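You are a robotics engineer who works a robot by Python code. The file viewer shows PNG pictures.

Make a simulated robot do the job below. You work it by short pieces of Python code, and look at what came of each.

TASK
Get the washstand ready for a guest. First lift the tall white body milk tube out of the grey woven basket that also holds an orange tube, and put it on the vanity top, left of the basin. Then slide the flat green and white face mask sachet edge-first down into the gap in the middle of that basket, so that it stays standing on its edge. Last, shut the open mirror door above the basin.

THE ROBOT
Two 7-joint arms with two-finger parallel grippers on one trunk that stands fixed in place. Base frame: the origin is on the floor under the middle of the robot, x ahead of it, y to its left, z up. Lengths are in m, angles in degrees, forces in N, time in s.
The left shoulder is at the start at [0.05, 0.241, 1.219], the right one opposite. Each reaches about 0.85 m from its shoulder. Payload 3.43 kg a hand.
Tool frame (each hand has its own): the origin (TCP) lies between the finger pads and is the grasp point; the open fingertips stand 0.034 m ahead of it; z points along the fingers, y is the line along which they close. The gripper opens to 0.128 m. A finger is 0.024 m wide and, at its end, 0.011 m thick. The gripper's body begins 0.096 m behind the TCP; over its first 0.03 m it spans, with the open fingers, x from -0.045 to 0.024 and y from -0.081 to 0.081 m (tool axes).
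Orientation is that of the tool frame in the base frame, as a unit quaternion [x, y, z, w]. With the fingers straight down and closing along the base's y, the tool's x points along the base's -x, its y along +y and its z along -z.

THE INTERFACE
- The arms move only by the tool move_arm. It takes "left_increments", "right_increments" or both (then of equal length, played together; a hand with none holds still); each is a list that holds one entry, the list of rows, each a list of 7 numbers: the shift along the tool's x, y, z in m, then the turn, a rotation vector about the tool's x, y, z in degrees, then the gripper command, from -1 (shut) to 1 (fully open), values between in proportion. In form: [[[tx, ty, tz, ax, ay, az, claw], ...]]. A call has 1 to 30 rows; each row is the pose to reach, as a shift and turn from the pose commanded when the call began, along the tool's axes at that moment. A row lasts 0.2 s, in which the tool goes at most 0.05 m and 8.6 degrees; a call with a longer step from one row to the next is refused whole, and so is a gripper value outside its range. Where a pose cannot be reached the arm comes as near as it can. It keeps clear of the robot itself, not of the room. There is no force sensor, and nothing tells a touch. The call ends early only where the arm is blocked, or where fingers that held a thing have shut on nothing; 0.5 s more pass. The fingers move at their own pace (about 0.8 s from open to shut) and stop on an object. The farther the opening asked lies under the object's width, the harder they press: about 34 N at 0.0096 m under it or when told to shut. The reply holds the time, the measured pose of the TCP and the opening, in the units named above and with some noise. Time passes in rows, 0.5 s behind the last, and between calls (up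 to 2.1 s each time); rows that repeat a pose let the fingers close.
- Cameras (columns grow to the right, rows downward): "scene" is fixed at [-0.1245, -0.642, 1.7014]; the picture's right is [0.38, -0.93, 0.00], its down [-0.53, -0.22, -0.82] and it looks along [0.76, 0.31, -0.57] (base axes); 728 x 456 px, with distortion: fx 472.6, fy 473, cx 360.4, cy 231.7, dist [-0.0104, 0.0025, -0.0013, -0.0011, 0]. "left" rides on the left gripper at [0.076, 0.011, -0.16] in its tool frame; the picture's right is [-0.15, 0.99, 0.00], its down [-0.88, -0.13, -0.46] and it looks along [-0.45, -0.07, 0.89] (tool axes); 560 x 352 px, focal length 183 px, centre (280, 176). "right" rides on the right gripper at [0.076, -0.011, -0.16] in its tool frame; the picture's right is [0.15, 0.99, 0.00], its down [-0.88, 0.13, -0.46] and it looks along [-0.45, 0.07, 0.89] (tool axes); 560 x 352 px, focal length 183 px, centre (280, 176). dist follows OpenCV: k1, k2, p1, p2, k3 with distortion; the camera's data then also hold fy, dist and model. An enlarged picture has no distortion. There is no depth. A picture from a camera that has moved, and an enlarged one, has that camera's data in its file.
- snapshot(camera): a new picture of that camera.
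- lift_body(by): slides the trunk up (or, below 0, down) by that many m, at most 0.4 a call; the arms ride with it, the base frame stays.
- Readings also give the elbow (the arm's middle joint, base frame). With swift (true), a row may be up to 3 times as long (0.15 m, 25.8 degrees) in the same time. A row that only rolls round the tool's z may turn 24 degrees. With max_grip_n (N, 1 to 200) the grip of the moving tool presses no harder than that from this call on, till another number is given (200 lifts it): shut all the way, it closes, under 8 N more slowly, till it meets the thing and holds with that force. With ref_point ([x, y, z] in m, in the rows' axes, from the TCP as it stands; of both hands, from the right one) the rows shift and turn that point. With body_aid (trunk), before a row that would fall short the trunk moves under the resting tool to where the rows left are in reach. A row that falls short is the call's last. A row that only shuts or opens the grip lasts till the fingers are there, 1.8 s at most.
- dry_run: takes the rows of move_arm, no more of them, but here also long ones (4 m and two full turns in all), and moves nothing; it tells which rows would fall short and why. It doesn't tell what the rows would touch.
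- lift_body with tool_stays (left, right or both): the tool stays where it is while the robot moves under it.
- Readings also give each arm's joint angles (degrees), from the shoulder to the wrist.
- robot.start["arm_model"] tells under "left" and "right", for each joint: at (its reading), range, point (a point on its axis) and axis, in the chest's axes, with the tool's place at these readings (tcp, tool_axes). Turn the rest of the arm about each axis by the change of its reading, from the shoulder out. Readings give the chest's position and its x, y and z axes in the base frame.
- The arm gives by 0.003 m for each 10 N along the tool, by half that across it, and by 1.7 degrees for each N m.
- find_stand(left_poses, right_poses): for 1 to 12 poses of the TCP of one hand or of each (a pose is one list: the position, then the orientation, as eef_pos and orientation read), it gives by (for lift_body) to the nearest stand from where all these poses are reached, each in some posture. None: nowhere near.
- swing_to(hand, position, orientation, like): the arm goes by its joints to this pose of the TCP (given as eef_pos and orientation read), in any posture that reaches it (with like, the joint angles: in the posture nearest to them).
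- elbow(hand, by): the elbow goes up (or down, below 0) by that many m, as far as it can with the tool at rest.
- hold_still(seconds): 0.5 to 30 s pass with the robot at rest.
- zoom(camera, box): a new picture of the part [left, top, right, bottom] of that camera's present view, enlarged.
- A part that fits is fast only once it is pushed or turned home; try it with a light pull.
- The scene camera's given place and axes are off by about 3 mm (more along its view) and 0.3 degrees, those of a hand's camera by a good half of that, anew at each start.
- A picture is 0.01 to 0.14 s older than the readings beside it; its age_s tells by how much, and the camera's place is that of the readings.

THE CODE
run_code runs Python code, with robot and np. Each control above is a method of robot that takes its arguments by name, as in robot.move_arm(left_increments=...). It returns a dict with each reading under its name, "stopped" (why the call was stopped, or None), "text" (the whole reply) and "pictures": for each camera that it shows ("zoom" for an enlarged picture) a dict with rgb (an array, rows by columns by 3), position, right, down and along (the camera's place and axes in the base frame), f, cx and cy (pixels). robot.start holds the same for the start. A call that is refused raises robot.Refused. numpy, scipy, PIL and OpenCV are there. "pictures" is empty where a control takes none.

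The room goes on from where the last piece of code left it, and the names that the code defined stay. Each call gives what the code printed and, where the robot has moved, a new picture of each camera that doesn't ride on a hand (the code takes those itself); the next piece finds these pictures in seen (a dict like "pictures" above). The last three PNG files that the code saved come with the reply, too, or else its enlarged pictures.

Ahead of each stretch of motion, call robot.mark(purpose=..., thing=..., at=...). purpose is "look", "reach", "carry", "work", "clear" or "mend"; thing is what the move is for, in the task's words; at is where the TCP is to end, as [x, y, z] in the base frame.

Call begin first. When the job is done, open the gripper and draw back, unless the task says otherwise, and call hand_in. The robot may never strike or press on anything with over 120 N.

Request:
begin()

```text
The code runs in /workdir/runs/start0.
time_s: 0.0
left_eef_pos: [0.2992, -0.0575, 1.3402]
left_orientation: [-0.001, 1.0, -0.001, -0.001]
left_opening: 0.1283
left_joint angles: [135.3, -2.3, -75.4, 68.0, -48.7, 113.8, -94.4]
left_elbow: [0.2644, 0.2081, 1.4433]
right_eef_pos: [0.2485, -0.277, 1.3873]
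right_orientation: [0.001, 1.0, 0.0, 0.0]
right_opening: 0.1281
right_joint angles: [10.1, 145.4, 33.5, 92.1, -24.1, 115.2, -148.4]
right_elbow: [0.0203, -0.409, 1.4811]
trunk travel left (down, up): [-0.391, 0.011]
chest position: [0.0008, -0.0, 1.2191]
chest axes: [[1.0, 0.0, 0.0], [0.0, 1.0, 0.0], [0.0, 0.0, 1.0]]
at 0 s; pictures: scene
```

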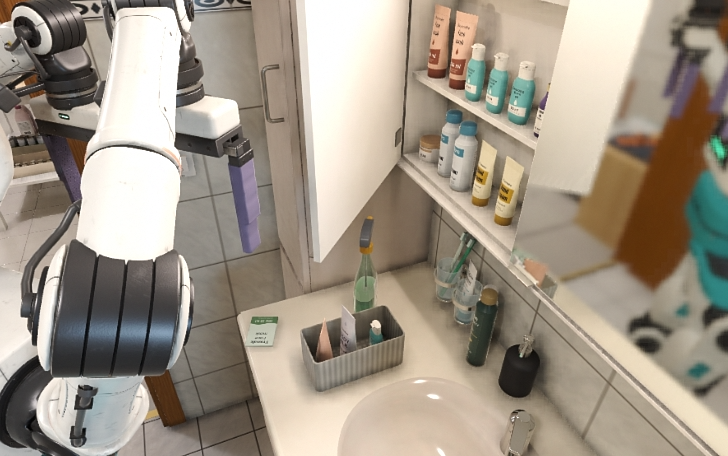

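```python
from PIL import Image
import json
print(robot.start['text'])
print({k:v for k,v in robot.start.items() if k not in('pictures','text')})
def save(p,name):
    Image.fromarray(p['rgb']).save(name)
l=robot.snapshot(camera='left')['pictures']['left']; r=robot.snapshot(camera='right')['pictures']['right']
save(l,'l0.png');save(r,'r0.png')
z=robot.zoom(camera='scene',box=[230,270,430,410])['pictures']['zoom']
save(z,'z0.png')
print({k:v for k,v in z.items() if k!='rgb'}, z['rgb'].shape)
print({k:v for k,v in l.items() if k!='rgb'})
s=robot.start['pictures']['scene'];print({k:v for k,v in s.items() if k!='rgb'})
```

```text
time_s: 0.0
left_eef_pos: [0.2992, -0.0575, 1.3402]
left_orientation: [-0.001, 1.0, -0.001, -0.001]
left_opening: 0.1283
left_joint angles: [135.3, -2.3, -75.4, 68.0, -48.7, 113.8, -94.4]
left_elbow: [0.2644, 0.2081, 1.4433]
right_eef_pos: [0.2485, -0.277, 1.3873]
right_orientation: [0.001, 1.0, 0.0, 0.0]
right_opening: 0.1281
right_joint angles: [10.1, 145.4, 33.5, 92.1, -24.1, 115.2, -148.4]
right_elbow: [0.0203, -0.409, 1.4811]
trunk travel left (down, up): [-0.391, 0.011]
chest position: [0.0008, -0.0, 1.2191]
chest axes: [[1.0, 0.0, 0.0], [0.0, 1.0, 0.0], [0.0, 0.0, 1.0]]
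{'stopped': None, 'time_s': 0.0, 'left_eef_pos': [0.2992, -0.0575, 1.3402], 'left_orientation': [-0.001, 1.0, -0.001, -0.001], 'left_opening': 0.1283, 'left_joint angles': [135.3, -2.3, -75.4, 68.0, -48.7, 113.8, -94.4], 'left_elbow': [0.2644, 0.2081, 1.4433], 'right_eef_pos': [0.2485, -0.277, 1.3873], 'right_orientation': [0.001, 1.0, 0.0, 0.0], 'right_opening': 0.1281, 'right_joint angles': [10.1, 145.4, 33.5, 92.1, -24.1, 115.2, -148.4], 'right_elbow': [0.0203, -0.409, 1.4811], 'trunk travel left (down, up)': [-0.391, 0.011], 'chest position': [0.0008, -0.0, 1.2191], 'chest axes': [[1.0, 0.0, 0.0], [0.0, 1.0, 0.0], [0.0, 0.0, 1.0]], 'arm_model': {'left': {'at': [135.34, -2.33, -75.38, 67.99, -48.75, 113.84, -94.42], 'range': [[-66.0, 170.0], [-23.0, 147.0], [-147.0, 147.0], [2.0, 144.0], [-164.0, 164.0], [-115.0, 115.0], [-172.0, 172.0]], 'point': [[0.05, 0.1768, 0.0], [0.05, 0.2412, 0.0], [0.1153, 0.2374, 0.0661], [0.2636, 0.2092, 0.2233], [0.285, 0.1282, 0.2742], [0.2995, -0.0578, 0.3568], [0.2995, -0.0578, 0.3018]], 'axis': [[0.0, -1.0, 0.0], [-0.7113, 0.0, 0.7029], [-0.7024, 0.0406, -0.7107], [0.681, -0.2523, -0.6875], [-0.0711, 0.9116, -0.4049], [0.997, 0.0777, -0.0001], [0.0, 0.0009, 1.0]], 'slides': [False, False, False, False, False, False, False], 'tcp': [0.2995, -0.058, 0.1208], 'tool_axes': [[-1.0, -0.0007, 0.0], [-0.0007, 1.0, -0.0009], [0.0, -0.0009, -1.0]]}, 'right': {'at': [10.14, 145.38, 33.46, 92.1, -24.09, 115.16, -148.41], 'range': [[-66.0, 170.0], [-23.0, 147.0], [-147.0, 147.0], [2.0, 144.0], [-164.0, 164.0], [-115.0, 115.0], [-172.0, 172.0]], 'point': [[0.05, -0.1767, 0.0], [0.05, -0.2411, 0.0], [0.0365, -0.294, 0.0753], [0.0204, -0.4082, 0.2602], [0.0921, -0.3737, 0.3176], [0.2494, -0.277, 0.4043], [0.2494, -0.277, 0.3493]], 'axis': [[0.0, -1.0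, 0.0], [-0.9844, 0.0, -0.176], [-0.1449, -0.5681, 0.8101], [-0.6261, 0.6866, 0.3695], [0.7709, 0.4742, 0.4252], [-0.5239, 0.8518, 0.0001], [0.0, 0.0001, -1.0]], 'slides': [False, False, False, False, False, False, False], 'tcp': [0.2494, -0.2769, 0.1683], 'tool_axes': [[-1.0, -0.0001, 0.0], [-0.0001, 1.0, 0.0001], [0.0, 0.0001, -1.0]]}}}
{'position': array([-0.1245, -0.642 ,  1.7014]), 'right': array([ 0.3761, -0.9266,  0.    ]), 'down': array([-0.5299, -0.2151, -0.8203]), 'along': array([ 0.7601,  0.3086, -0.5719]), 'f': 1525.0, 'cx': 461.8, 'cy': -123.7, 'age_s': 0.105} (453, 728, 3)
{'position': array([ 0.2225, -0.0467,  1.5004]), 'right': array([ 1.442e-01,  9.895e-01, -7.000e-04]), 'down': array([ 0.8813, -0.1282,  0.4547]), 'along': array([ 0.4499, -0.0662, -0.8907]), 'f': 183.3, 'cx': 280.0, 'cy': 176.0, 'age_s': 0.037}
{'position': array([-0.1245, -0.642 ,  1.7014]), 'right': array([ 0.3761, -0.9266,  0.    ]), 'down': array([-0.5299, -0.2151, -0.8203]), 'along': array([ 0.7601,  0.3086, -0.5719]), 'f': 472.6, 'cx': 360.4, 'cy': 231.7, 'fy': 473.0, 'dist': array([-0.0104,  0.0025, -0.0013, -0.0011,  0.    ]), 'model': 'radial', 'age_s': 0.105}
at 0 s; pictures: l0.png, r0.png, z0.png
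```

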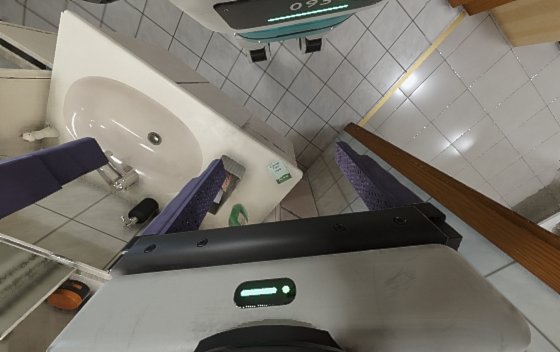

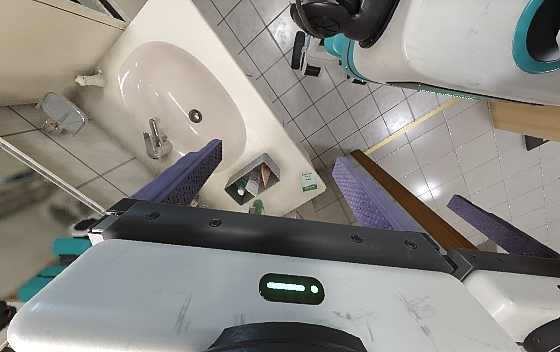

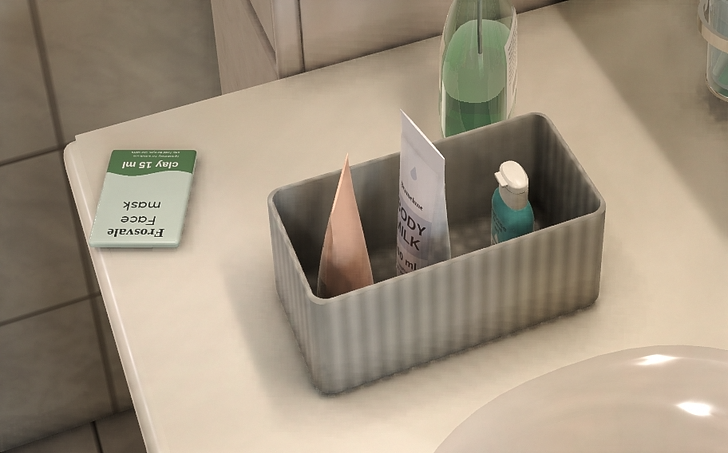

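```python
def zoom(cam,box,name=None):
    p=robot.zoom(camera=cam,box=box)['pictures']['zoom']
    if name: save(p,name)
    return p
zs_s=zoom('scene',[220,290,320,370],'a.png')
zr=zoom('right',[215,130,345,230],'b.png')
zl=zoom('left',[195,135,315,235],'c.png')
for p in (zs_s,zr,zl): print({k:v for k,v in p.items() if k!='rgb'}, p['rgb'].shape)
```

```text
{'position': array([-0.1245, -0.642 ,  1.7014]), 'right': array([ 0.3761, -0.9266,  0.    ]), 'down': array([-0.5299, -0.2151, -0.8203]), 'along': array([ 0.7601,  0.3086, -0.5719]), 'f': 2671.0, 'cx': 875.5, 'cy': -329.7, 'age_s': 0.105} (453, 728, 3)
{'position': array([ 0.1724, -0.2896,  1.5471]), 'right': array([-0.1463,  0.9892,  0.0018]), 'down': array([0.88  , 0.1294, 0.4569]), 'along': array([ 0.4517,  0.0684, -0.8895]), 'f': 645.1, 'cx': 280.0, 'cy': 161.9, 'age_s': 0.044} (352, 560, 3)
{'position': array([ 0.2225, -0.0467,  1.5004]), 'right': array([ 1.442e-01,  9.895e-01, -7.000e-04]), 'down': array([ 0.8813, -0.1282,  0.4547]), 'along': array([ 0.4499, -0.0662, -0.8907]), 'f': 645.1, 'cx': 368.0, 'cy': 144.3, 'age_s': 0.037} (352, 560, 3)
at 0 s; pictures: a.png, b.png, c.png
```

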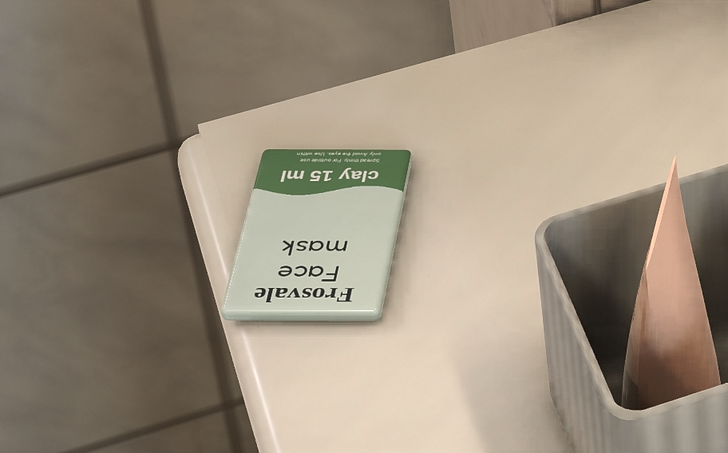

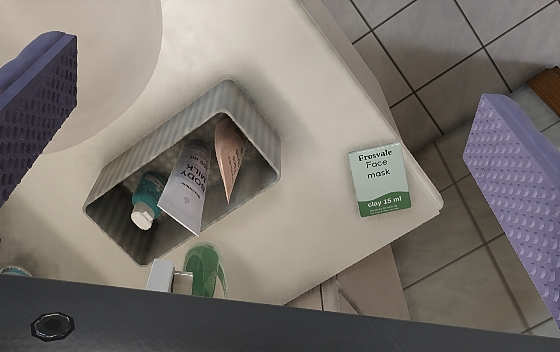

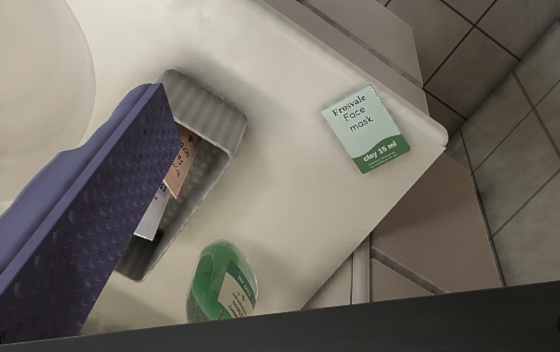

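```python
import cv2
from scipy.spatial.transform import Rotation as Rot
np.set_printoptions(precision=4,suppress=True)
def ray(p,u,v):
    if 'dist' in p:
        K=np.array([[p['f'],0,p['cx']],[0,p['fy'],p['cy']],[0,0,1]])
        x,y=cv2.undistortPoints(np.array([[[u,v]]],float),K,np.array(p['dist'],float))[0,0]
    else:
        x,y=(u-p['cx'])/p['f'],(v-p['cy'])/p['f']
    d=np.array(p['along'])+x*np.array(p['right'])+y*np.array(p['down'])
    return np.array(p['position']),d/np.linalg.norm(d)
def tri(*obs):
    A=np.zeros((3,3));b=np.zeros(3);rs=[]
    for p,u,v in obs:
        o,d=ray(p,u,v);M=np.eye(3)-np.outer(d,d);A+=M;b+=M@o;rs.append((o,M))
    X=np.linalg.solve(A,b)
    return X,np.array([np.linalg.norm(M@(X-o)) for o,M in rs])
def onz(p,u,v,z):
    o,d=ray(p,u,v);return o+d*(z-o[2])/d[2]
def proj(p,X):
    d=np.array(X)-p['position'];c=np.array([d@p['right'],d@p['down'],d@p['along']])
    if 'dist' in p:
        K=np.array([[p['f'],0,p['cx']],[0,p['fy'],p['cy']],[0,0,1]])
        return cv2.projectPoints(c[None],np.zeros(3),np.zeros(3),K,np.array(p['dist'],float))[0][0,0]
    return np.array([p['cx']+p['f']*c[0]/c[2],p['cy']+p['f']*c[1]/c[2]])
for n,a,b,c in [('A',(262,150),(411,206),(411,148)),('B',(411,150),(361,217),(364,174)),('C',(221,313),(400,143),(366,84)),('D',(381,313),(348,153),(320,112))]:
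    print(n,*tri((zs_s,*a),(zr,*b),(zl,*c)), tri((zs_s,*a),(zr,*b))[0])
print('van corner',*tri((zs_s,198,123),(zr,440,213),(zl,446,149)))
z0=z
print('basket FL',*tri((z0,271,193),(zr,281,177),(zl,236,153)))
print('basket FR',*tri((z0,320,304),(zr,224,111)))
print('basket BL',*tri((z0,538,112),(zr,141,267),(zl,139,282)))
print('basket BR',*tri((z0,606,208),(zr,83,209)))
print('milk L',*tri((z0,401,109),(zr,198,236),(zl,152,240)))
print('milk R',*tri((z0,444,158),(zr,158,204)))
print('orange L',*tri((z0,348,152),(zr,228,206),(zl,176,199)))
zs_b=zoom('scene',[295,290,415,395],'a.png')
zr_b=zoom('right',[222,150,286,212],'b.png')
zs_d=zoom('scene',[240,0,480,290],'c.png')
```

```text
A [ 0.5832 -0.0498  0.8166] [0.0031 0.0028 0.0036] [ 0.5751 -0.0577  0.8312]
B [ 0.6124 -0.1109  0.8127] [0.0031 0.0027 0.0033] [ 0.6042 -0.1173  0.8264]
C [ 0.4915 -0.0893  0.8224] [0.0012 0.0012 0.0023] [ 0.4915 -0.0906  0.8247]
D [ 0.5208 -0.1486  0.8146] [0.003  0.0018 0.0022] [ 0.5167 -0.1522  0.8231]
van corner [ 0.5927 -0.0076  0.8103] [0.0026 0.0021 0.0023]
basket FL [ 0.5201 -0.2335  0.9008] [0.0045 0.0025 0.0049]
basket FR [ 0.4475 -0.3093  0.9044] [0.0009 0.0009]
basket BL [ 0.6647 -0.3832  0.9066] [0.0028 0.0035 0.0035]
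basket BR [ 0.592  -0.4576  0.9088] [0.0018 0.0018]
milk L [ 0.566  -0.3165  0.9725] [0.003  0.0026 0.0026]
milk R [ 0.5278 -0.3631  0.9812] [0.0021 0.0021]
orange L [ 0.5367 -0.2893  0.9495] [0.0023 0.002  0.0029]
at 0 s; pictures: a.png, b.png, c.png
```

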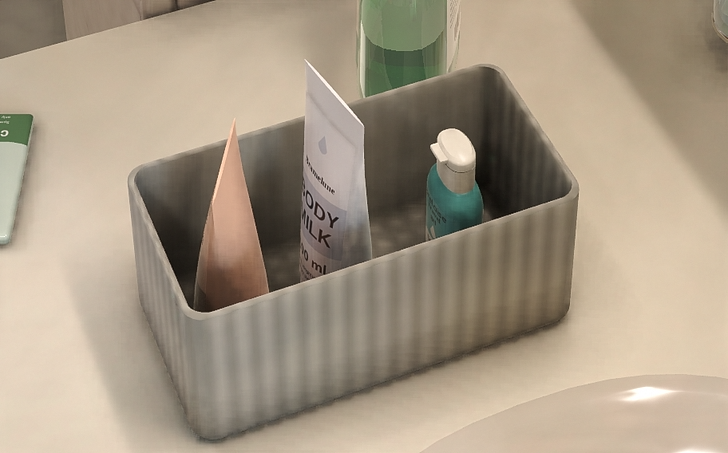

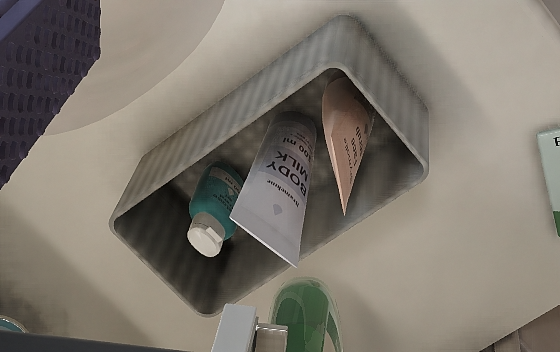

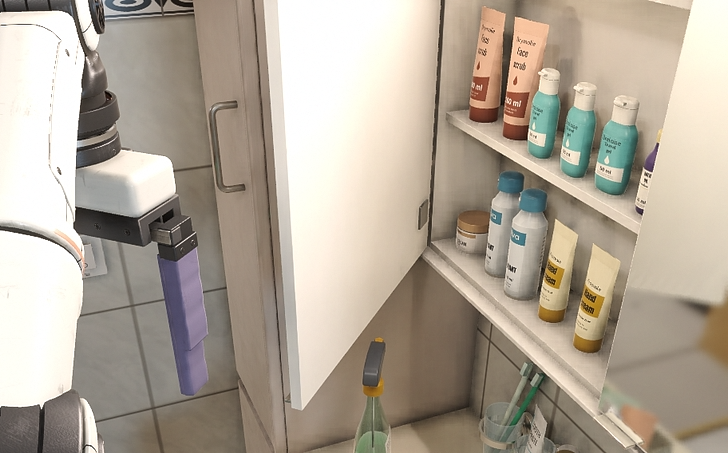

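```python
zr_m=zoom('right',[0,80,200,300],'a.png')
zl_m=zoom('left',[0,170,200,352],'b.png')
zs_m=zoom('scene',[380,120,728,456],'c.png')
```

```text
at 0 s; pictures: a.png, b.png, c.png
```

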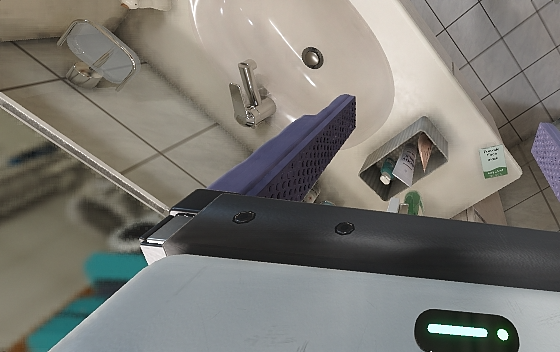

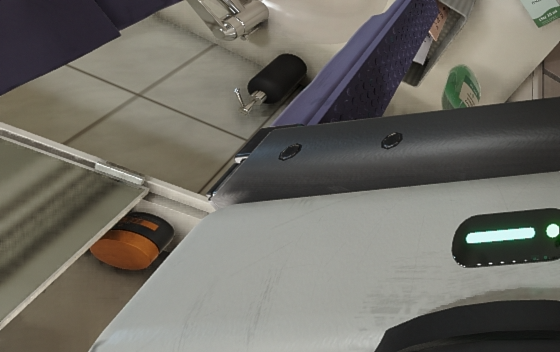

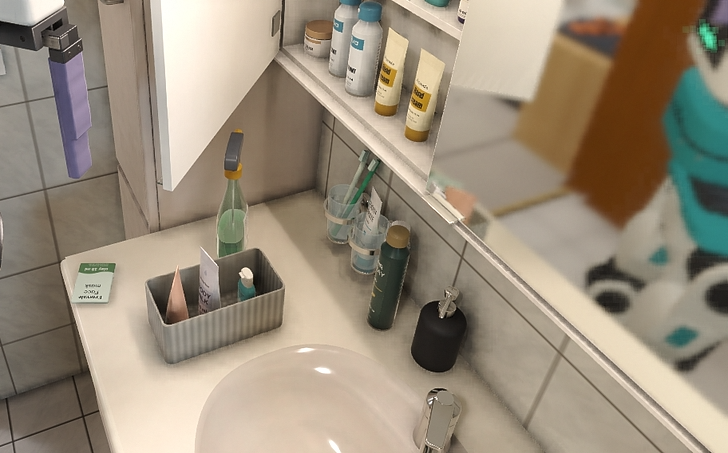

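```python
print('mirror corner',*tri((zs_m,425,192),(zl_m,150,190)))
print('soap top',*tri((zs_m,452,290),(zl_m,243,107)))
print('tap',*tri((zs_m,440,393),(zr_m,247,100)))
def plane(p,a,b):
    o,d1=ray(p,*a);_,d2=ray(p,*b);n=np.cross(d1,d2);n/=np.linalg.norm(n);return n,n@o
def line2(P1,P2):
    d=np.cross(P1[0],P2[0]);d/=np.linalg.norm(d)
    X=np.linalg.solve(np.array([P1[0],P2[0],d]),[P1[1],P2[1],d@np.array([0.6,-0.6,1.1])]);return X,d
print(line2(plane(zs_m,(467,232),(700,452)),plane(zl_m,(0,137),(148,190))))
S=robot.start['pictures']['scene']
for zz in (1.15,1.18,1.2,1.22):
    print(zz,'hinge',onz(zs_d,421,255,zz),'free',onz(zs_d,301,410,zz),onz(zs_d,291,405,zz),'mir',onz(zs_m,425,192,zz),onz(zs_m,700,452,zz))
for n,px in [('corner',(240,312)),('front',(276,456)),('back',(430,261)),('backR',(600,456))]:
    print(n,onz(S,*px,0.815))
print('front edge r',onz(r,190,0,0.815),onz(r,324,185,0.815),onz(r,144,0,.815))
print('front edge l',onz(l,66,9,0.815),onz(l,302,172,0.815))
```

```text
mirror corner [ 0.5786 -0.6405  1.1793] [0.0004 0.0004]
soap top [ 0.6283 -0.71    0.9614] [0.0072 0.0072]
tap [ 0.4391 -0.7064  0.9358] [0.0234 0.0234]
(array([ 0.6085, -0.6073,  1.1816]), array([ 0.7264,  0.6871, -0.0141]))
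1.15 hinge [ 0.9298 -0.3151  1.15  ] free [ 0.4872 -0.3121  1.15  ] [ 0.4914 -0.2967  1.15  ] mir [ 0.6174 -0.6404  1.15  ] [ 0.3267 -0.9221  1.15  ]
1.18 hinge [ 0.8724 -0.3329  1.18  ] free [ 0.4539 -0.3301  1.18  ] [ 0.4579 -0.3155  1.18  ] mir [ 0.577  -0.6405  1.18  ] [ 0.3022 -0.9068  1.18  ]
1.2 hinge [ 0.8342 -0.3447  1.2   ] free [ 0.4318 -0.342   1.2   ] [ 0.4355 -0.328   1.2   ] mir [ 0.5501 -0.6406  1.2   ] [ 0.2858 -0.8967  1.2   ]
1.22 hinge [ 0.7959 -0.3566  1.22  ] free [ 0.4096 -0.354   1.22  ] [ 0.4132 -0.3405  1.22  ] mir [ 0.5232 -0.6406  1.22  ] [ 0.2695 -0.8865  1.22  ]
corner [ 0.5909 -0.0088  0.815 ]
front [ 0.2812 -0.2994  0.815 ]
back [ 0.9895 -0.4162  0.815 ]
backR [ 0.5181 -0.8882  0.815 ]
front edge r [-0.0046 -0.5879  0.815 ] [ 0.5608 -0.0259  0.815 ] [ 0.0156 -0.7245  0.815 ]
front edge l [-0.0515 -0.6272  0.815 ] [ 0.5634 -0.0046  0.815 ]
at 0 s; pictures: none, as the robot has not moved
```

```python
from scipy.optimize import least_squares
U=np.array([1,-1,0])/2**.5; V=np.array([1,1,0])/2**.5; Z=np.array([0,0,1.])
def van(X): X=np.array(X); return np.array([X@U,X@V,X[2]])
def base(u,v,z): return u*U+v*V+z*Z
AM=robot.start['arm_model']; CH=np.array(robot.start['chest position'])
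def fk(h,q,chest=None):
    chest=CH if chest is None else chest
    m=AM[h];R=np.eye(3);t=np.zeros(3);pts=[]
    for i in range(7):
        p=np.array(m['point'][i]);a=np.array(m['axis'][i]);a=a/np.linalg.norm(a)
        pts.append(R@p+t+chest)
        Ri=Rot.from_rotvec(a*np.radians(q[i]-m['at'][i])).as_matrix()
        t=R@(p-Ri@p)+t;R=R@Ri
    return R@np.array(m['tcp'])+t+chest,R@np.array(m['tool_axes']).T,np.array(pts)
def ik(h,P,R,q0,w=1e-4,chest=None):
    rg=np.array(AM[h]['range']);q0=np.clip(np.array(q0,float),rg[:,0]+.01,rg[:,1]-.01)
    def f(q):
        p,r_,_=fk(h,q,chest)
        return np.r_[p-P,0.3*Rot.from_matrix(R.T@r_).as_rotvec(),w*np.radians(q-q0)*10]
    s=least_squares(f,q0,bounds=(rg[:,0],rg[:,1]))
    return s.x,np.linalg.norm(s.fun[:6])
def ori(head,pitch,camup=True):
    h,p=np.radians([head,pitch]);d=np.array([np.cos(h),np.sin(h),0])
    zt=d*np.cos(p)-Z*np.sin(p);xt=d*np.sin(p)+Z*np.cos(p)
    if not camup: xt=-xt
    return np.c_[xt,np.cross(zt,xt),zt]
for n,obs in [('milkL',((zs_b,306,60),(zr_b,297,267))),('milkR',((zs_b,364,125),(zr_b,230,217))),('orL',((zs_b,235,118),(zr_b,344,215))),('orR',((zs_b,214,197),(zr_b,331,146))),('teal',((zs_b,455,145),(zr_b,204,240))),('spray',((zs_d,371,378),(zr_b,238,308)))]:
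    X,e=tri(*obs);print(n,X,van(X),e)
print('spray base',van(onz(S,364,312,.815)),'basin left',van(onz(S,420,377,.815)),'basin front',van(onz(S,338,450,.815)),'drain',van(tri((r,196,116),(l,154,138))[0]))
print('doorframe',onz(l,346,128,0),onz(r,352,153,0),onz(S,170,425,0),'tall cab',van(onz(S,309,292,.815)))
rng=np.random.default_rng(0)
poses={'tube up':(base(.627,.147,.955),ori(-42,28)),'tube dn':(base(.627,.147,.955),ori(-42,28,False)),'sach':(np.array([.495,-.123,.85]),ori(23,45)),'ins':(base(.62,.149,.935),ori(-45,45,False))}
for h in ('right','left'):
  rg=np.array(AM[h]['range'])
  for n,(P,R) in poses.items():
    print(h,n);k=0
    for t in range(14):
        q,e=ik(h,P,R,rng.uniform(rg[:,0],rg[:,1])*0.7)
        if e<2e-3:
            print('   ',q.round(0),'elbow',fk(h,q)[2][3].round(2));k+=1
            if k>4:break
```

```text
milkL [ 0.5614 -0.318   0.9792] [0.6218 0.1721 0.9792] [0.0015 0.0015]
milkR [ 0.5289 -0.3634  0.9806] [0.631  0.117  0.9806] [0.0016 0.0016]
orL [ 0.5305 -0.292   0.9574] [0.5816 0.1687 0.9574] [0.0012 0.0012]
orR [ 0.4804 -0.3054  0.9565] [0.5556 0.1237 0.9565] [0.0002 0.0002]
teal [ 0.5908 -0.3889  0.9172] [0.6927 0.1427 0.9172] [0.0019 0.0019]
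spray [ 0.5068 -0.3593  1.1613] [0.6124 0.1043 1.1613] [0.0434 0.0434]
spray base [0.7254 0.2844 0.815 ] basin left [0.7607 0.043  0.815 ] basin front [ 0.5266 -0.0485  0.815 ] drain [ 0.712  -0.1988  0.684 ]
doorframe [0.6251 0.4341 0.    ] [0.6365 0.4311 0.    ] [0.6071 0.4713 0.    ] tall cab [0.6157 0.4155 0.815 ]
right tube up
    [  12.  -23.    9.  111.  -52.  -60. -156.] elbow [ 0.13 -0.12  0.94]
    [ 12.   2.  -9. 111. 138.  79.  43.] elbow [ 0.13 -0.25  0.92]
    [  78.   47. -105.  111. -164.   98.  116.] elbow [ 0.27 -0.46  1.17]
    [  11.   -2.   -6.  111.  -44.  -76. -140.] elbow [ 0.13 -0.23  0.92]
    [  11.   -5.   -4.  111.  -45.  -74. -142.] elbow [ 0.13 -0.21  0.92]
right tube dn
    [  78.   47. -105.  111. -164.   98.  -64.] elbow [ 0.27 -0.46  1.17]
    [  12.  -23.    9.  111.  128.   60. -156.] elbow [ 0.13 -0.12  0.94]
    [ 23.  29. -34. 111. -22. -95.  69.] elbow [ 0.17 -0.38  0.97]
    [  44.   45.  -63.  111.   -4. -101.   92.] elbow [ 0.22 -0.45  1.06]
    [  29.   36.  -43.  111.  164.   98. -103.] elbow [ 0.19 -0.41  1.  ]
right sach
    [ -2. -23.   5. 116.   3. -73. 143.] elbow [ 0.06 -0.12  0.93]
    [  20.   38.  -47.  116.   17.  -60. -145.] elbow [ 0.15 -0.42  0.99]
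    [ -2. -10.  -4. 116.   7. -72. 157.] elbow [ 0.06 -0.19  0.91]
    [  13.   32.  -38.  116. -164.   63.   25.] elbow [ 0.13 -0.39  0.96]
    [  15.   33.  -40.  116.   16.  -62. -152.] elbow [ 0.13 -0.4   0.97]
right ins
    [ 21.   4.  -8. 107. -28. -96.  41.] elbow [ 0.18 -0.26  0.94]
    [ 21. -17.   9. 107. -44. -83.  24.] elbow [ 0.17 -0.15  0.95]
    [  42.   41.  -51.  107.   12. -103.   85.] elbow [ 0.23 -0.43  1.05]
    [ 22. -23.  14. 107. -47. -79.  20.] elbow [ 0.18 -0.12  0.96]
    [ 22. -23.  14. 107. -47. -79.  20.] elbow [ 0.18 -0.12  0.96]
left tube up
left tube dn
left sach
    [  60.  -23.  -96.   56. -160.   94.  108.] elbow [0.29 0.1  1.08]
    [ 59. -23. -96.  56.  20. -94. -72.] elbow [0.29 0.1  1.08]
    [ 50. -23. -83.  57.   2. -96. -81.] elbow [0.26 0.1  1.04]
    [ 57. -23. -93.  56.  16. -95. -74.] elbow [0.28 0.1  1.07]
    [ 53. -23. -87.  56.   8. -96. -78.] elbow [0.27 0.1  1.05]
left ins
at 0 s; pictures: none, as the robot has not moved
```

```python
ZT=0.817
HINGE=np.array([0.872,-0.326]);FREE=np.array([0.456,-0.323])
def boxpts(x,y,z,n=(3,7,3)):
    return np.array([[a,b,c] for a in np.linspace(*x,n[0]) for b in np.linspace(*y,n[1]) for c in np.linspace(*z,n[2])])
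def handpts(op=0.128):
    o=op/2
    return np.r_[boxpts((-.045,.03),(-.105,.105),(-.17,-.096)),boxpts((.05,.105),(-.04,.025),(-.19,-.14),(2,2,2)),
      boxpts((-.013,.013),(o,o+.018),(-.096,.034),(2,2,6)),boxpts((-.013,.013),(-o-.018,-o),(-.096,.034),(2,2,6))]
def dbox(P,lo,hi):
    d=np.maximum(np.maximum(np.array(lo)-P,P-np.array(hi)),0);return np.linalg.norm(d,axis=1)
def vanP(P): return np.c_[P@U,P@V,P[:,2]]
def obst(P):
    Q=vanP(P)
    return {'door':dbox(P,(.45,-.336,1.175),(.88,-.31,1.9)),'cab':dbox(Q,(.845,-1,1.16),(1.1,.42,1.95)),'van':dbox(Q,(.41,-.85,0),(1,.41,ZT)),
      'tall':dbox(Q,(.59,.41,0),(1,.72,2)),'bask':dbox(Q,(.533,.095,ZT),(.745,.205,.91)),'spray':dbox(Q,(.67,.23,ZT),(.78,.33,1.09))}
def armclear(q,op=.128,chest=None):
    p,R,J=fk('right',q,chest)
    H=handpts(op)@R.T+p
    A=np.r_[np.linspace(J[1],J[3],6),np.linspace(J[3],J[5],6),np.linspace(J[5],J[6],2)]
    a,b=obst(H),obst(A)
    return {k:round(min(a[k].min(),b[k].min()-.07),3) for k in a}
q0=np.array(robot.start['right_joint angles'])
Rt=ori(-38,28);Pt=base(.627,.146,.955)
for back,up in ((0.12,0.0),(0.2,0.0)):
  Pp=Pt-Rt[:,2]*back+Z*up
  for seed in ([20,20,-30,111,-25,-90,-120],[95,45,-125,111,-150,90,116]):
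    q1,e=ik('right',Pp,Rt,seed);print(back,Pp,q1.round(0),e)
    for s in np.linspace(0,1,11):
        q=q0+(q1-q0)*s;p,R,J=fk('right',q);a=fk('right',q0)[0];d=(Pp-a)/np.linalg.norm(Pp-a)
        print('  ',round(s,1),p.round(2),J[3].round(2),'dev',np.linalg.norm(np.cross(p-a,d)).round(2),{k:float(v) for k,v in armclear(q).items() if v<.12})
```

```text
0.12 [ 0.4631 -0.2749  1.0113] [  17.   20.  -35.  132.  -35. -110. -126.] 2.8069866984570567e-06
   0.0 [ 0.25 -0.28  1.39] [ 0.02 -0.41  1.48] dev 0.0 {}
   0.1 [ 0.33 -0.28  1.36] [ 0.03 -0.46  1.44] dev 0.06 {'door': 0.093}
   0.2 [ 0.41 -0.28  1.35] [ 0.04 -0.51  1.38] dev 0.12 {'door': 0.022}
   0.3 [ 0.47 -0.3   1.35] [ 0.05 -0.54  1.32] dev 0.17 {'door': 0.0}
   0.4 [ 0.52 -0.32  1.34] [ 0.06 -0.55  1.25] dev 0.22 {'door': 0.0}
   0.5 [ 0.56 -0.35  1.31] [ 0.08 -0.55  1.18] dev 0.25 {'door': 0.0}
   0.6 [ 0.58 -0.38  1.27] [ 0.1  -0.53  1.12] dev 0.25 {'door': 0.0, 'cab': 0.111, 'spray': 0.119}
   0.7 [ 0.58 -0.39  1.21] [ 0.11 -0.5   1.06] dev 0.23 {'door': -0.022, 'cab': 0.095, 'spray': 0.072}
   0.8 [ 0.57 -0.38  1.14] [ 0.13 -0.46  1.01] dev 0.18 {'door': 0.006, 'spray': 0.018}
   0.9 [ 0.53 -0.34  1.07] [ 0.14 -0.4   0.97] dev 0.1 {'door': 0.043, 'van': 0.083, 'spray': 0.047}
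   1.0 [ 0.46 -0.27  1.01] [ 0.15 -0.34  0.94] dev 0.0 {'door': 0.086, 'van': 0.07, 'bask': 0.074}
0.12 [ 0.4631 -0.2749  1.0113] [  96.   40. -119.  132. -149.  113.  132.] 3.542402293541475e-06
   0.0 [ 0.25 -0.28  1.39] [ 0.02 -0.41  1.48] dev 0.0 {}
   0.1 [ 0.25 -0.38  1.35] [-0.   -0.46  1.44] dev 0.1 {'door': 0.096}
   0.2 [ 0.25 -0.46  1.28] [-0.01 -0.5   1.38] dev 0.19 {}
   0.3 [ 0.25 -0.5   1.2 ] [-0.   -0.53  1.33] dev 0.24 {}
   0.4 [ 0.27 -0.51  1.12] [ 0.02 -0.55  1.28] dev 0.26 {}
   0.5 [ 0.29 -0.49  1.05] [ 0.06 -0.55  1.23] dev 0.25 {'door': 0.069}
   0.6 [ 0.32 -0.46  1.  ] [ 0.11 -0.55  1.2 ] dev 0.23 {'door': 0.032}
   0.7 [ 0.36 -0.42  0.98] [ 0.16 -0.53  1.18] dev 0.18 {'door': 0.001, 'van': 0.095, 'bask': 0.083}
   0.8 [ 0.4  -0.38  0.97] [ 0.22 -0.5   1.19] dev 0.12 {'door': 0.003, 'van': 0.085, 'bask': 0.014}
   0.9 [ 0.44 -0.33  0.99] [ 0.26 -0.47  1.2 ] dev 0.06 {'door': 0.034, 'van': 0.111, 'bask': 0.018}
   1.0 [ 0.46 -0.27  1.01] [ 0.3  -0.43  1.24] dev 0.0 {'door': 0.08, 'bask': 0.074}
0.2 [ 0.4074 -0.2314  1.0489] [  13.    4.  -40.  140.  -56. -115. -142.] 8.166365498792044e-06
   0.0 [ 0.25 -0.28  1.39] [ 0.02 -0.41  1.48] dev 0.0 {}
   0.1 [ 0.34 -0.29  1.35] [ 0.03 -0.47  1.43] dev 0.07 {'door': 0.088}
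   0.2 [ 0.41 -0.29  1.33] [ 0.04 -0.51  1.37] dev 0.13 {'door': 0.01}
   0.3 [ 0.48 -0.3   1.31] [ 0.06 -0.54  1.29] dev 0.18 {'door': 0.0}
   0.4 [ 0.53 -0.31  1.29] [ 0.07 -0.55  1.22] dev 0.22 {'door': 0.0}
   0.5 [ 0.56 -0.32  1.27] [ 0.09 -0.54  1.14] dev 0.24 {'door': 0.0, 'spray': 0.113}
   0.6 [ 0.57 -0.33  1.24] [ 0.1  -0.51  1.07] dev 0.24 {'door': -0.019, 'spray': 0.089}
   0.7 [ 0.56 -0.33  1.2 ] [ 0.12 -0.46  1.01] dev 0.22 {'door': 0.0, 'spray': 0.069}
   0.8 [ 0.53 -0.32  1.15] [ 0.13 -0.4   0.96] dev 0.17 {'door': 0.007, 'van': 0.08, 'spray': 0.062}
   0.9 [ 0.48 -0.29  1.1 ] [ 0.13 -0.33  0.93] dev 0.1 {'door': 0.055, 'van': 0.073, 'spray': 0.113}
   1.0 [ 0.41 -0.23  1.05] [ 0.14 -0.25  0.92] dev 0.0 {'van': 0.102}
0.2 [ 0.4074 -0.2314  1.0489] [ 112.   23. -124.  140. -124.  115.  153.] 1.0915664871729939e-05
   0.0 [ 0.25 -0.28  1.39] [ 0.02 -0.41  1.48] dev 0.0 {}
   0.1 [ 0.25 -0.37  1.34] [-0.01 -0.46  1.43] dev 0.1 {'door': 0.103}
   0.2 [ 0.24 -0.43  1.27] [-0.01 -0.51  1.37] dev 0.18 {}
   0.3 [ 0.25 -0.45  1.19] [ 0.   -0.54  1.3 ] dev 0.21 {}
   0.4 [ 0.27 -0.44  1.12] [ 0.04 -0.55  1.25] dev 0.21 {'door': 0.086}
   0.5 [ 0.3  -0.4   1.06] [ 0.1  -0.55  1.21] dev 0.19 {'door': 0.038}
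   0.6 [ 0.32 -0.35  1.03] [ 0.16 -0.53  1.19] dev 0.15 {'door': 0.0}
   0.7 [ 0.35 -0.31  1.01] [ 0.22 -0.5   1.2 ] dev 0.1 {'door': 0.038, 'bask': 0.115}
   0.8 [ 0.37 -0.27  1.01] [ 0.28 -0.46  1.22] dev 0.07 {'door': 0.069, 'bask': 0.096}
   0.9 [ 0.39 -0.25  1.02] [ 0.31 -0.4   1.27] dev 0.03 {'door': 0.074, 'bask': 0.099}
   1.0 [ 0.41 -0.23  1.05] [ 0.33 -0.35  1.32] dev 0.0 {'door': 0.054}
at 0 s; pictures: none, as the robot has not moved
```

```python
from scipy.optimize import minimize
ql=np.array(robot.start['left_joint angles']);pl,Rl,Jl=fk('left',ql)
LH=handpts()@Rl.T+pl
HP=handpts()
def clr(q):
    p,R,J=fk('right',q)
    H=HP@R.T+p
    A=np.r_[np.linspace(J[3],J[5],5),J[6][None]]
    a,b=obst(H),obst(A)
    c={k:min(a[k].min(),b[k].min()-.07) for k in a}
    c['left']=min(np.linalg.norm(H[::2,None]-LH[None,::2],axis=2).min(),np.linalg.norm(A[:,None]-LH[None],axis=2).min()-.07)
    c['trunk']=min(dbox(H,(-.15,-.17,.5),(.13,.17,1.6)).min(),dbox(A,(-.15,-.17,.5),(.13,.17,1.6)).min()-.05)
    return p,R,c
Rt=ori(-30,30);Pp=base(.627,.146,.955)-ori(-38,30)[:,2]*0.11
q2,e=ik('right',Pp,Rt,[15,15,-25,125,-35,-90,-130]);print(Pp,q2,e,clr(q2)[2])
def path(q1): return np.r_[np.linspace(q0,q1,9),np.linspace(q1,q2,8)[1:]]
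def cost(q1):
    Q=path(q1);o=[clr(q) for q in Q];P=np.array([x[0] for x in o])
    L=np.linalg.norm(np.diff(P,axis=0),axis=1).sum()
    A=sum(Rot.from_matrix(o[i][1].T@o[i+1][1]).magnitude() for i in range(len(o)-1))
    pen=sum(max(0,(.09 if k in('door','cab') else .06)-v)**2 for x in o for k,v in x[2].items())
    return L+0.1*A+500*pen+0.0005*(np.linalg.norm(q1-q0)+np.linalg.norm(q2-q1))
rg=np.array(AM['right']['range']);bd=[(a+6,b-6) for a,b in rg];bd[5]=(-100,-20)
res=[]
for seed in ([0,60,-45,125,-25,-25,-148],[-20,40,-25,135,-25,-35,-148]):
    s=minimize(lambda x:cost(x*50),np.array(seed)/50,bounds=np.array(bd)/50,method='SLSQP',options={'maxiter':40,'eps':1e-3});q1=s.x*50;res.append(q1);print(s.fun,q1)
    for q in path(q1):
        p,R,c=clr(q);print('  ',p.round(2),R[:,2].round(2),R[:,0].round(2),fk('right',q)[2][3].round(2),{k:round(float(v),3) for k,v in c.items() if v<.11})
```

```text
[ 0.4715 -0.2815  1.01  ] [  10.1698   16.6079  -23.4423  135.6521  -28.8268  -99.518  -137.2006] 1.8502148061988285e-06 {'door': np.float64(0.06534089499692251), 'cab': np.float64(0.3001734461037028), 'van': np.float64(0.0766782247589333), 'tall': np.float64(0.19221627476878886), 'bask': np.float64(0.07174086424883774), 'spray': np.float64(0.12188163237838909), 'left': np.float64(0.11228717235578023), 'trunk': np.float64(0.06224928527132684)}
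4.004006649271593 [  90.4197  106.4327 -141.      138.      -72.3378  -22.4631   91.1439]
   [ 0.25 -0.28  1.39] [-0. -0. -1.] [-1. -0.  0.] [ 0.02 -0.41  1.48] {'left': 0.019, 'trunk': 0.083}
   [ 0.3  -0.35  1.35] [ 0.2   0.11 -0.97] [-0.69  0.72 -0.06] [-0.01 -0.44  1.45] {'door': 0.064, 'left': 0.106}
   [ 0.34 -0.42  1.29] [ 0.38  0.16 -0.91] [-0.05  0.99  0.15] [-0.04 -0.46  1.42] {'door': 0.075}
   [ 0.36 -0.48  1.21] [ 0.51  0.18 -0.84] [0.5  0.73 0.46] [-0.06 -0.48  1.38] {}
   [ 0.37 -0.5   1.13] [ 0.62  0.2  -0.76] [0.74 0.17 0.65] [-0.07 -0.5   1.34] {}
   [ 0.38 -0.48  1.05] [ 0.7   0.24 -0.67] [ 0.69 -0.43  0.58] [-0.07 -0.52  1.29] {}
   [ 0.39 -0.42  0.99] [ 0.77  0.29 -0.56] [ 0.48 -0.84  0.23] [-0.06 -0.53  1.26] {'van': 0.089}
   [ 0.39 -0.36  0.96] [ 0.83  0.34 -0.44] [ 0.24 -0.93 -0.28] [-0.05 -0.54  1.23] {'van': 0.059, 'bask': 0.067}
   [ 0.37 -0.29  0.96] [ 0.87  0.38 -0.31] [ 0.02 -0.66 -0.75] [-0.02 -0.54  1.2 ] {'van': 0.078, 'bask': 0.073, 'trunk': 0.096}
   [ 0.42 -0.26  1.01] [ 0.9   0.41 -0.17] [ 0.34 -0.88 -0.32] [ 0.05 -0.55  1.21] {'door': 0.09, 'van': 0.104, 'bask': 0.06}
   [ 0.46 -0.21  1.06] [0.9  0.43 0.01] [ 0.42 -0.9   0.15] [ 0.11 -0.54  1.19] {'door': 0.088, 'bask': 0.077}
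   [ 0.48 -0.16  1.11] [0.92 0.36 0.17] [ 0.24 -0.85  0.47] [ 0.16 -0.52  1.14] {'door': 0.087, 'trunk': 0.106}
   [ 0.5  -0.15  1.15] [0.95 0.18 0.25] [-0.03 -0.75  0.66] [ 0.19 -0.48  1.09] {'door': 0.089, 'left': 0.108, 'trunk': 0.096}
   [ 0.51 -0.18  1.15] [ 0.99 -0.07  0.16] [-0.17 -0.57  0.8 ] [ 0.19 -0.44  1.02] {'door': 0.08, 'spray': 0.109, 'left': 0.102, 'trunk': 0.091}
   [ 0.51 -0.23  1.1 ] [ 0.94 -0.31 -0.12] [-0.01 -0.37  0.93] [ 0.17 -0.38  0.97] {'door': 0.086, 'van': 0.082, 'left': 0.109, 'trunk': 0.084}
   [ 0.47 -0.28  1.01] [ 0.75 -0.43 -0.5 ] [ 0.43 -0.25  0.87] [ 0.12 -0.32  0.93] {'door': 0.065, 'van': 0.077, 'bask': 0.072, 'trunk': 0.062}
4.205823704208038 [  56.9451  141.     -141.      130.195   -83.7364  -55.3293  -54.6087]
   [ 0.25 -0.28  1.39] [-0. -0. -1.] [-1. -0.  0.] [ 0.02 -0.41  1.48] {'left': 0.019, 'trunk': 0.083}
   [ 0.33 -0.35  1.34] [ 0.22  0.04 -0.98] [-0.85  0.49 -0.17] [-0.   -0.42  1.47] {'door': 0.061, 'left': 0.085}
   [ 0.37 -0.45  1.29] [ 0.4  -0.04 -0.91] [-0.5   0.82 -0.26] [-0.02 -0.42  1.46] {'door': 0.063}
   [ 0.37 -0.56  1.23] [ 0.53 -0.17 -0.83] [-0.1   0.96 -0.26] [-0.05 -0.43  1.44] {}
   [ 0.33 -0.64  1.17] [ 0.6  -0.29 -0.74] [ 0.25  0.95 -0.18] [-0.07 -0.44  1.42] {'cab': 0.083}
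   [ 0.27 -0.68  1.1 ] [ 0.65 -0.39 -0.66] [ 0.5   0.87 -0.02] [-0.09 -0.44  1.4 ] {'cab': 0.093}
   [ 0.22 -0.68  1.03] [ 0.7  -0.45 -0.56] [0.64 0.74 0.21] [-0.12 -0.45  1.38] {}
   [ 0.16 -0.64  0.99] [ 0.74 -0.49 -0.46] [0.67 0.57 0.47] [-0.14 -0.45  1.36] {'van': 0.086}
   [ 0.12 -0.58  0.97] [ 0.76 -0.55 -0.34] [0.58 0.35 0.74] [-0.15 -0.45  1.33] {'van': 0.081}
   [ 0.26 -0.55  0.99] [ 0.91 -0.36 -0.2 ] [0.39 0.58 0.71] [-0.08 -0.51  1.31] {'van': 0.089}
   [ 0.37 -0.48  1.01] [ 0.98 -0.21 -0.06] [0.18 0.66 0.73] [ 0.   -0.54  1.26] {'van': 0.089, 'bask': 0.109}
   [ 0.44 -0.39  1.03] [ 0.99 -0.15  0.07] [0.04 0.62 0.79] [ 0.07 -0.55  1.19] {'van': 0.098, 'bask': 0.056}
   [ 0.48 -0.32  1.05] [ 0.97 -0.21  0.12] [-0.    0.49  0.87] [ 0.12 -0.53  1.11] {'door': 0.087, 'bask': 0.087, 'trunk': 0.103}
   [ 0.49 -0.28  1.06] [ 0.94 -0.33  0.04] [0.07 0.29 0.95] [ 0.14 -0.48  1.04] {'door': 0.075, 'trunk': 0.094}
   [ 0.49 -0.28  1.05] [ 0.88 -0.44 -0.19] [0.23 0.04 0.97] [ 0.14 -0.41  0.97] {'door': 0.093, 'van': 0.086, 'trunk': 0.083}
   [ 0.47 -0.28  1.01] [ 0.75 -0.43 -0.5 ] [ 0.43 -0.25  0.87] [ 0.12 -0.32  0.93] {'door': 0.065, 'van': 0.077, 'bask': 0.072, 'trunk': 0.062}
at 0 s; pictures: none, as the robot has not moved
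```

```python
from scipy.spatial.transform import Slerp
ST={'r':robot.start}
def cur(h='right'):
    r_=ST['r'];return np.array(r_[h+'_eef_pos']),Rot.from_quat(r_[h+'_orientation']).as_matrix()
def row(P0,R0,P,R,g): return [*map(float,R0.T@(P-P0)),*map(float,np.degrees(Rot.from_matrix(R0.T@R).as_rotvec())),float(g)]
P0,R0=cur()
for nm,W in [('camdown',[(np.array([.33,-.27,1.1]),ori(0,75,False)),(base(.627,.146,.955),ori(-38,35,False))]),
          ('camdown2',[(np.array([.33,-.27,1.1]),ori(20,75,False)),(np.array([.4,-.15,1.0]),ori(40,30,False)),(np.array([.5,-.15,1.0]),ori(10,10,False)),(base(.627,.146,.955),ori(-38,35,False))])]:
    o=robot.dry_run(right_increments=[[row(P0,R0,P,R,1) for P,R in W]]);print(nm,o)
```

```text
camdown {'stopped': None, 'text': 'every row is in reach', 'every row is in reach': '', 'pictures': {}}
camdown2 {'stopped': None, 'text': 'right hand would fall short: row 2, 3, 4 (row 2: joint 4 at its end (1 is at the shoulder); short by 0.133 m and 39.0 degrees; another posture of the arm reaches the last pose; with body_aid the robot looks for a place from which the rows are in reach)', 'right hand would fall short': 'row 2, 3, 4 (row 2: joint 4 at its end (1 is at the shoulder); short by 0.133 m and 39.0 degrees; another posture of the arm reaches the last pose; with body_aid the robot looks for a place from which the rows are in reach)', 'pictures': {}}
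at 0 s; pictures: scene
```

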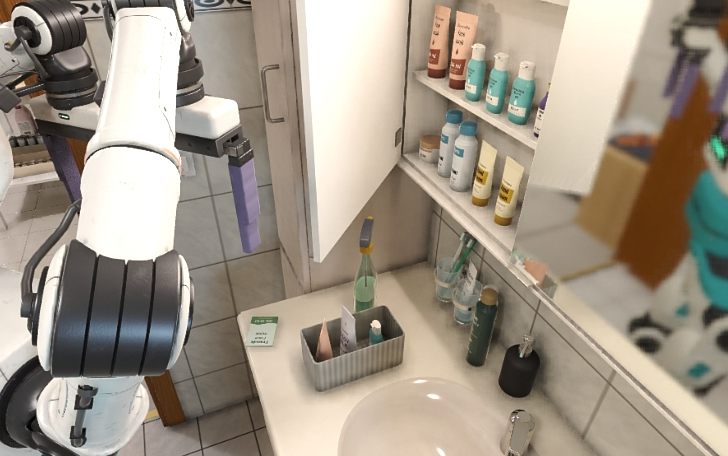

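```python
from scipy.optimize import differential_evolution
import time
def fkv(Q,h='right'):
    m=AM[h];N=len(Q);R=np.tile(np.eye(3),(N,1,1));t=np.zeros((N,3));pts=[]
    for i in range(7):
        p=np.array(m['point'][i]);a=np.array(m['axis'][i]);a=a/np.linalg.norm(a)
        pts.append(R@p+t+CH)
        th=np.radians(Q[:,i]-m['at'][i])[:,None,None];K=np.array([[0,-a[2],a[1]],[a[2],0,-a[0]],[-a[1],a[0],0]])
        Ri=np.eye(3)+np.sin(th)*K+(1-np.cos(th))*(K@K)
        t=np.einsum('nij,nj->ni',R,p-Ri@p)+t;R=R@Ri
    return R@np.array(m['tcp'])+t+CH,R@np.array(m['tool_axes']).T,np.stack(pts,1)
HP=np.r_[boxpts((-.045,.03),(-.105,.105),(-.17,-.096),(2,4,2)),boxpts((.1,.1),(-.035,.02),(-.19,-.14),(1,2,2)),boxpts((0,0),(-.08,.08),(-.05,.034),(1,2,3))]
def clrv(Q):
    p,R,J=fkv(Q);N=len(Q)
    H=np.einsum('nij,kj->nki',R,HP)+p[:,None]
    A=np.stack([J[:,3]+(J[:,5]-J[:,3])*s for s in (0,.33,.66,1)],1)
    P=np.concatenate([H,A],1);rad=np.r_[np.zeros(len(HP)),np.full(4,.065)]
    F=P.reshape(-1,3);o=obst(F)
    o['left']=np.minimum(dbox(F,(.285,-.14,1.305),(.315,.025,1.44)),dbox(F,(.2,-.16,1.435),(.35,.05,1.65)))
    o['trunk']=dbox(F,(-.15,-.17,.5),(.13,.17,1.6))
    return p,R,J,{k:(v.reshape(N,-1)-rad).min(1) for k,v in o.items()}
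need={'door':.075,'cab':.09,'van':.07,'tall':.08,'bask':.08,'spray':.06,'left':.04,'trunk':.04}
Rg=ori(-38,30);Pg=base(.627,.146,.955)
def ang(Ra,Rb): return np.arccos(np.clip((np.einsum('...ij,...ij->...',Ra,Rb)-1)/2,-1,1))
ss=np.linspace(0,1,15)
qg=np.array([20,25,-30,111,-22,-90,-120.])
def costv(X):
    X=X.T;M=len(X);Q=(q0+(X-q0)[:,None]*ss[None,:,None]).reshape(-1,7)
    p,R,J,c=clrv(Q);p=p.reshape(M,-1,3);R=R.reshape(M,-1,3,3)
    pen=sum((np.maximum(0,need[k]-v.reshape(M,-1)[:,1:])).max(1) for k,v in c.items())
    d=p[:,-1]-p[:,0];d/=np.linalg.norm(d,axis=1)[:,None]
    dev=np.linalg.norm(np.cross(p-p[:,:1],d[:,None]),axis=2).max(1)
    pen+=np.maximum(0,dev-.175)+np.maximum(0,p[:,-1,2]-.035-p[:,:,2].min(1))
    L=np.linalg.norm(np.diff(p,axis=1),axis=2).sum(1)+np.linalg.norm(p[:,-1]-Pp,axis=1)
    A=ang(R[:,:-1],R[:,1:]).sum(1)+ang(R[:,-1],Rg)
    return L+.1*A+30*pen+.002*(np.linalg.norm(X-q0,axis=1)+np.linalg.norm(X-qg,axis=1))
bd=[(a+5,b-5) for a,b in rg];bd[5]=(-100,-25);bd[4]=(-100,100)
t=time.time();sols=[]
for sd in (0,1):
    s=differential_evolution(costv,bd,vectorized=True,updating='deferred',popsize=15,maxiter=150,seed=sd,polish=False,tol=1e-4);print(s.fun,s.x.round(0),time.time()-t);sols.append(s.x)
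    p,R,J,c=clrv(q0+(s.x-q0)*ss[:,None])
    for i in range(0,15,2): print('  ',p[i].round(2),R[i,:,2].round(2),R[i,:,0].round(2),J[i,3].round(2),{k:round(float(v[i]),3) for k,v in c.items() if v[i]<.1})
```

```text
1.9359201416457328 [ 118.  120. -142.  139.  -40.  -25. -145.] 3.2314341068267822
   [ 0.25 -0.28  1.39] [-0. -0. -1.] [-1. -0.  0.] [ 0.02 -0.41  1.48] {'left': 0.012, 'trunk': 0.089}
   [ 0.29 -0.34  1.36] [ 0.28  0.17 -0.95] [-0.92  0.32 -0.21] [-0.04 -0.43  1.45] {'left': 0.089}
   [ 0.32 -0.41  1.32] [ 0.54  0.26 -0.8 ] [-0.74  0.6  -0.31] [-0.08 -0.45  1.4 ] {'door': 0.075}
   [ 0.35 -0.47  1.27] [ 0.75  0.27 -0.6 ] [-0.52  0.81 -0.28] [-0.11 -0.47  1.35] {'door': 0.095}
   [ 0.38 -0.5   1.21] [ 0.88  0.24 -0.4 ] [-0.33  0.93 -0.15] [-0.13 -0.49  1.29] {}
   [ 0.4  -0.48  1.15] [ 0.96  0.19 -0.22] [-0.19  0.98  0.03] [-0.12 -0.5   1.23] {}
   [ 0.43 -0.44  1.11] [ 0.99  0.12 -0.1 ] [-0.09  0.97  0.22] [-0.1  -0.51  1.18] {}
   [ 0.44 -0.39  1.09] [ 1.    0.04 -0.03] [-0.03  0.92  0.39] [-0.07 -0.52  1.14] {'door': 0.082}
1.9359760435136817 [ 118.  120. -142.  139.  -40.  -25. -145.] 6.423931121826172
   [ 0.25 -0.28  1.39] [-0. -0. -1.] [-1. -0.  0.] [ 0.02 -0.41  1.48] {'left': 0.012, 'trunk': 0.089}
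   [ 0.29 -0.34  1.36] [ 0.28  0.17 -0.95] [-0.92  0.32 -0.21] [-0.04 -0.43  1.45] {'left': 0.089}
   [ 0.32 -0.41  1.32] [ 0.54  0.26 -0.8 ] [-0.74  0.6  -0.31] [-0.08 -0.45  1.4 ] {'door': 0.075}
   [ 0.35 -0.47  1.27] [ 0.75  0.28 -0.6 ] [-0.52  0.81 -0.28] [-0.11 -0.47  1.35] {'door': 0.094}
   [ 0.38 -0.5   1.21] [ 0.88  0.25 -0.4 ] [-0.33  0.93 -0.15] [-0.13 -0.49  1.29] {}
   [ 0.4  -0.48  1.15] [ 0.96  0.19 -0.22] [-0.19  0.98  0.03] [-0.12 -0.5   1.23] {}
   [ 0.43 -0.44  1.11] [ 0.99  0.12 -0.1 ] [-0.1   0.97  0.22] [-0.1  -0.51  1.18] {}
   [ 0.44 -0.39  1.09] [ 1.    0.05 -0.03] [-0.03  0.92  0.39] [-0.07 -0.52  1.14] {'door': 0.081}
at 0 s; pictures: none, as the robot has not moved
```

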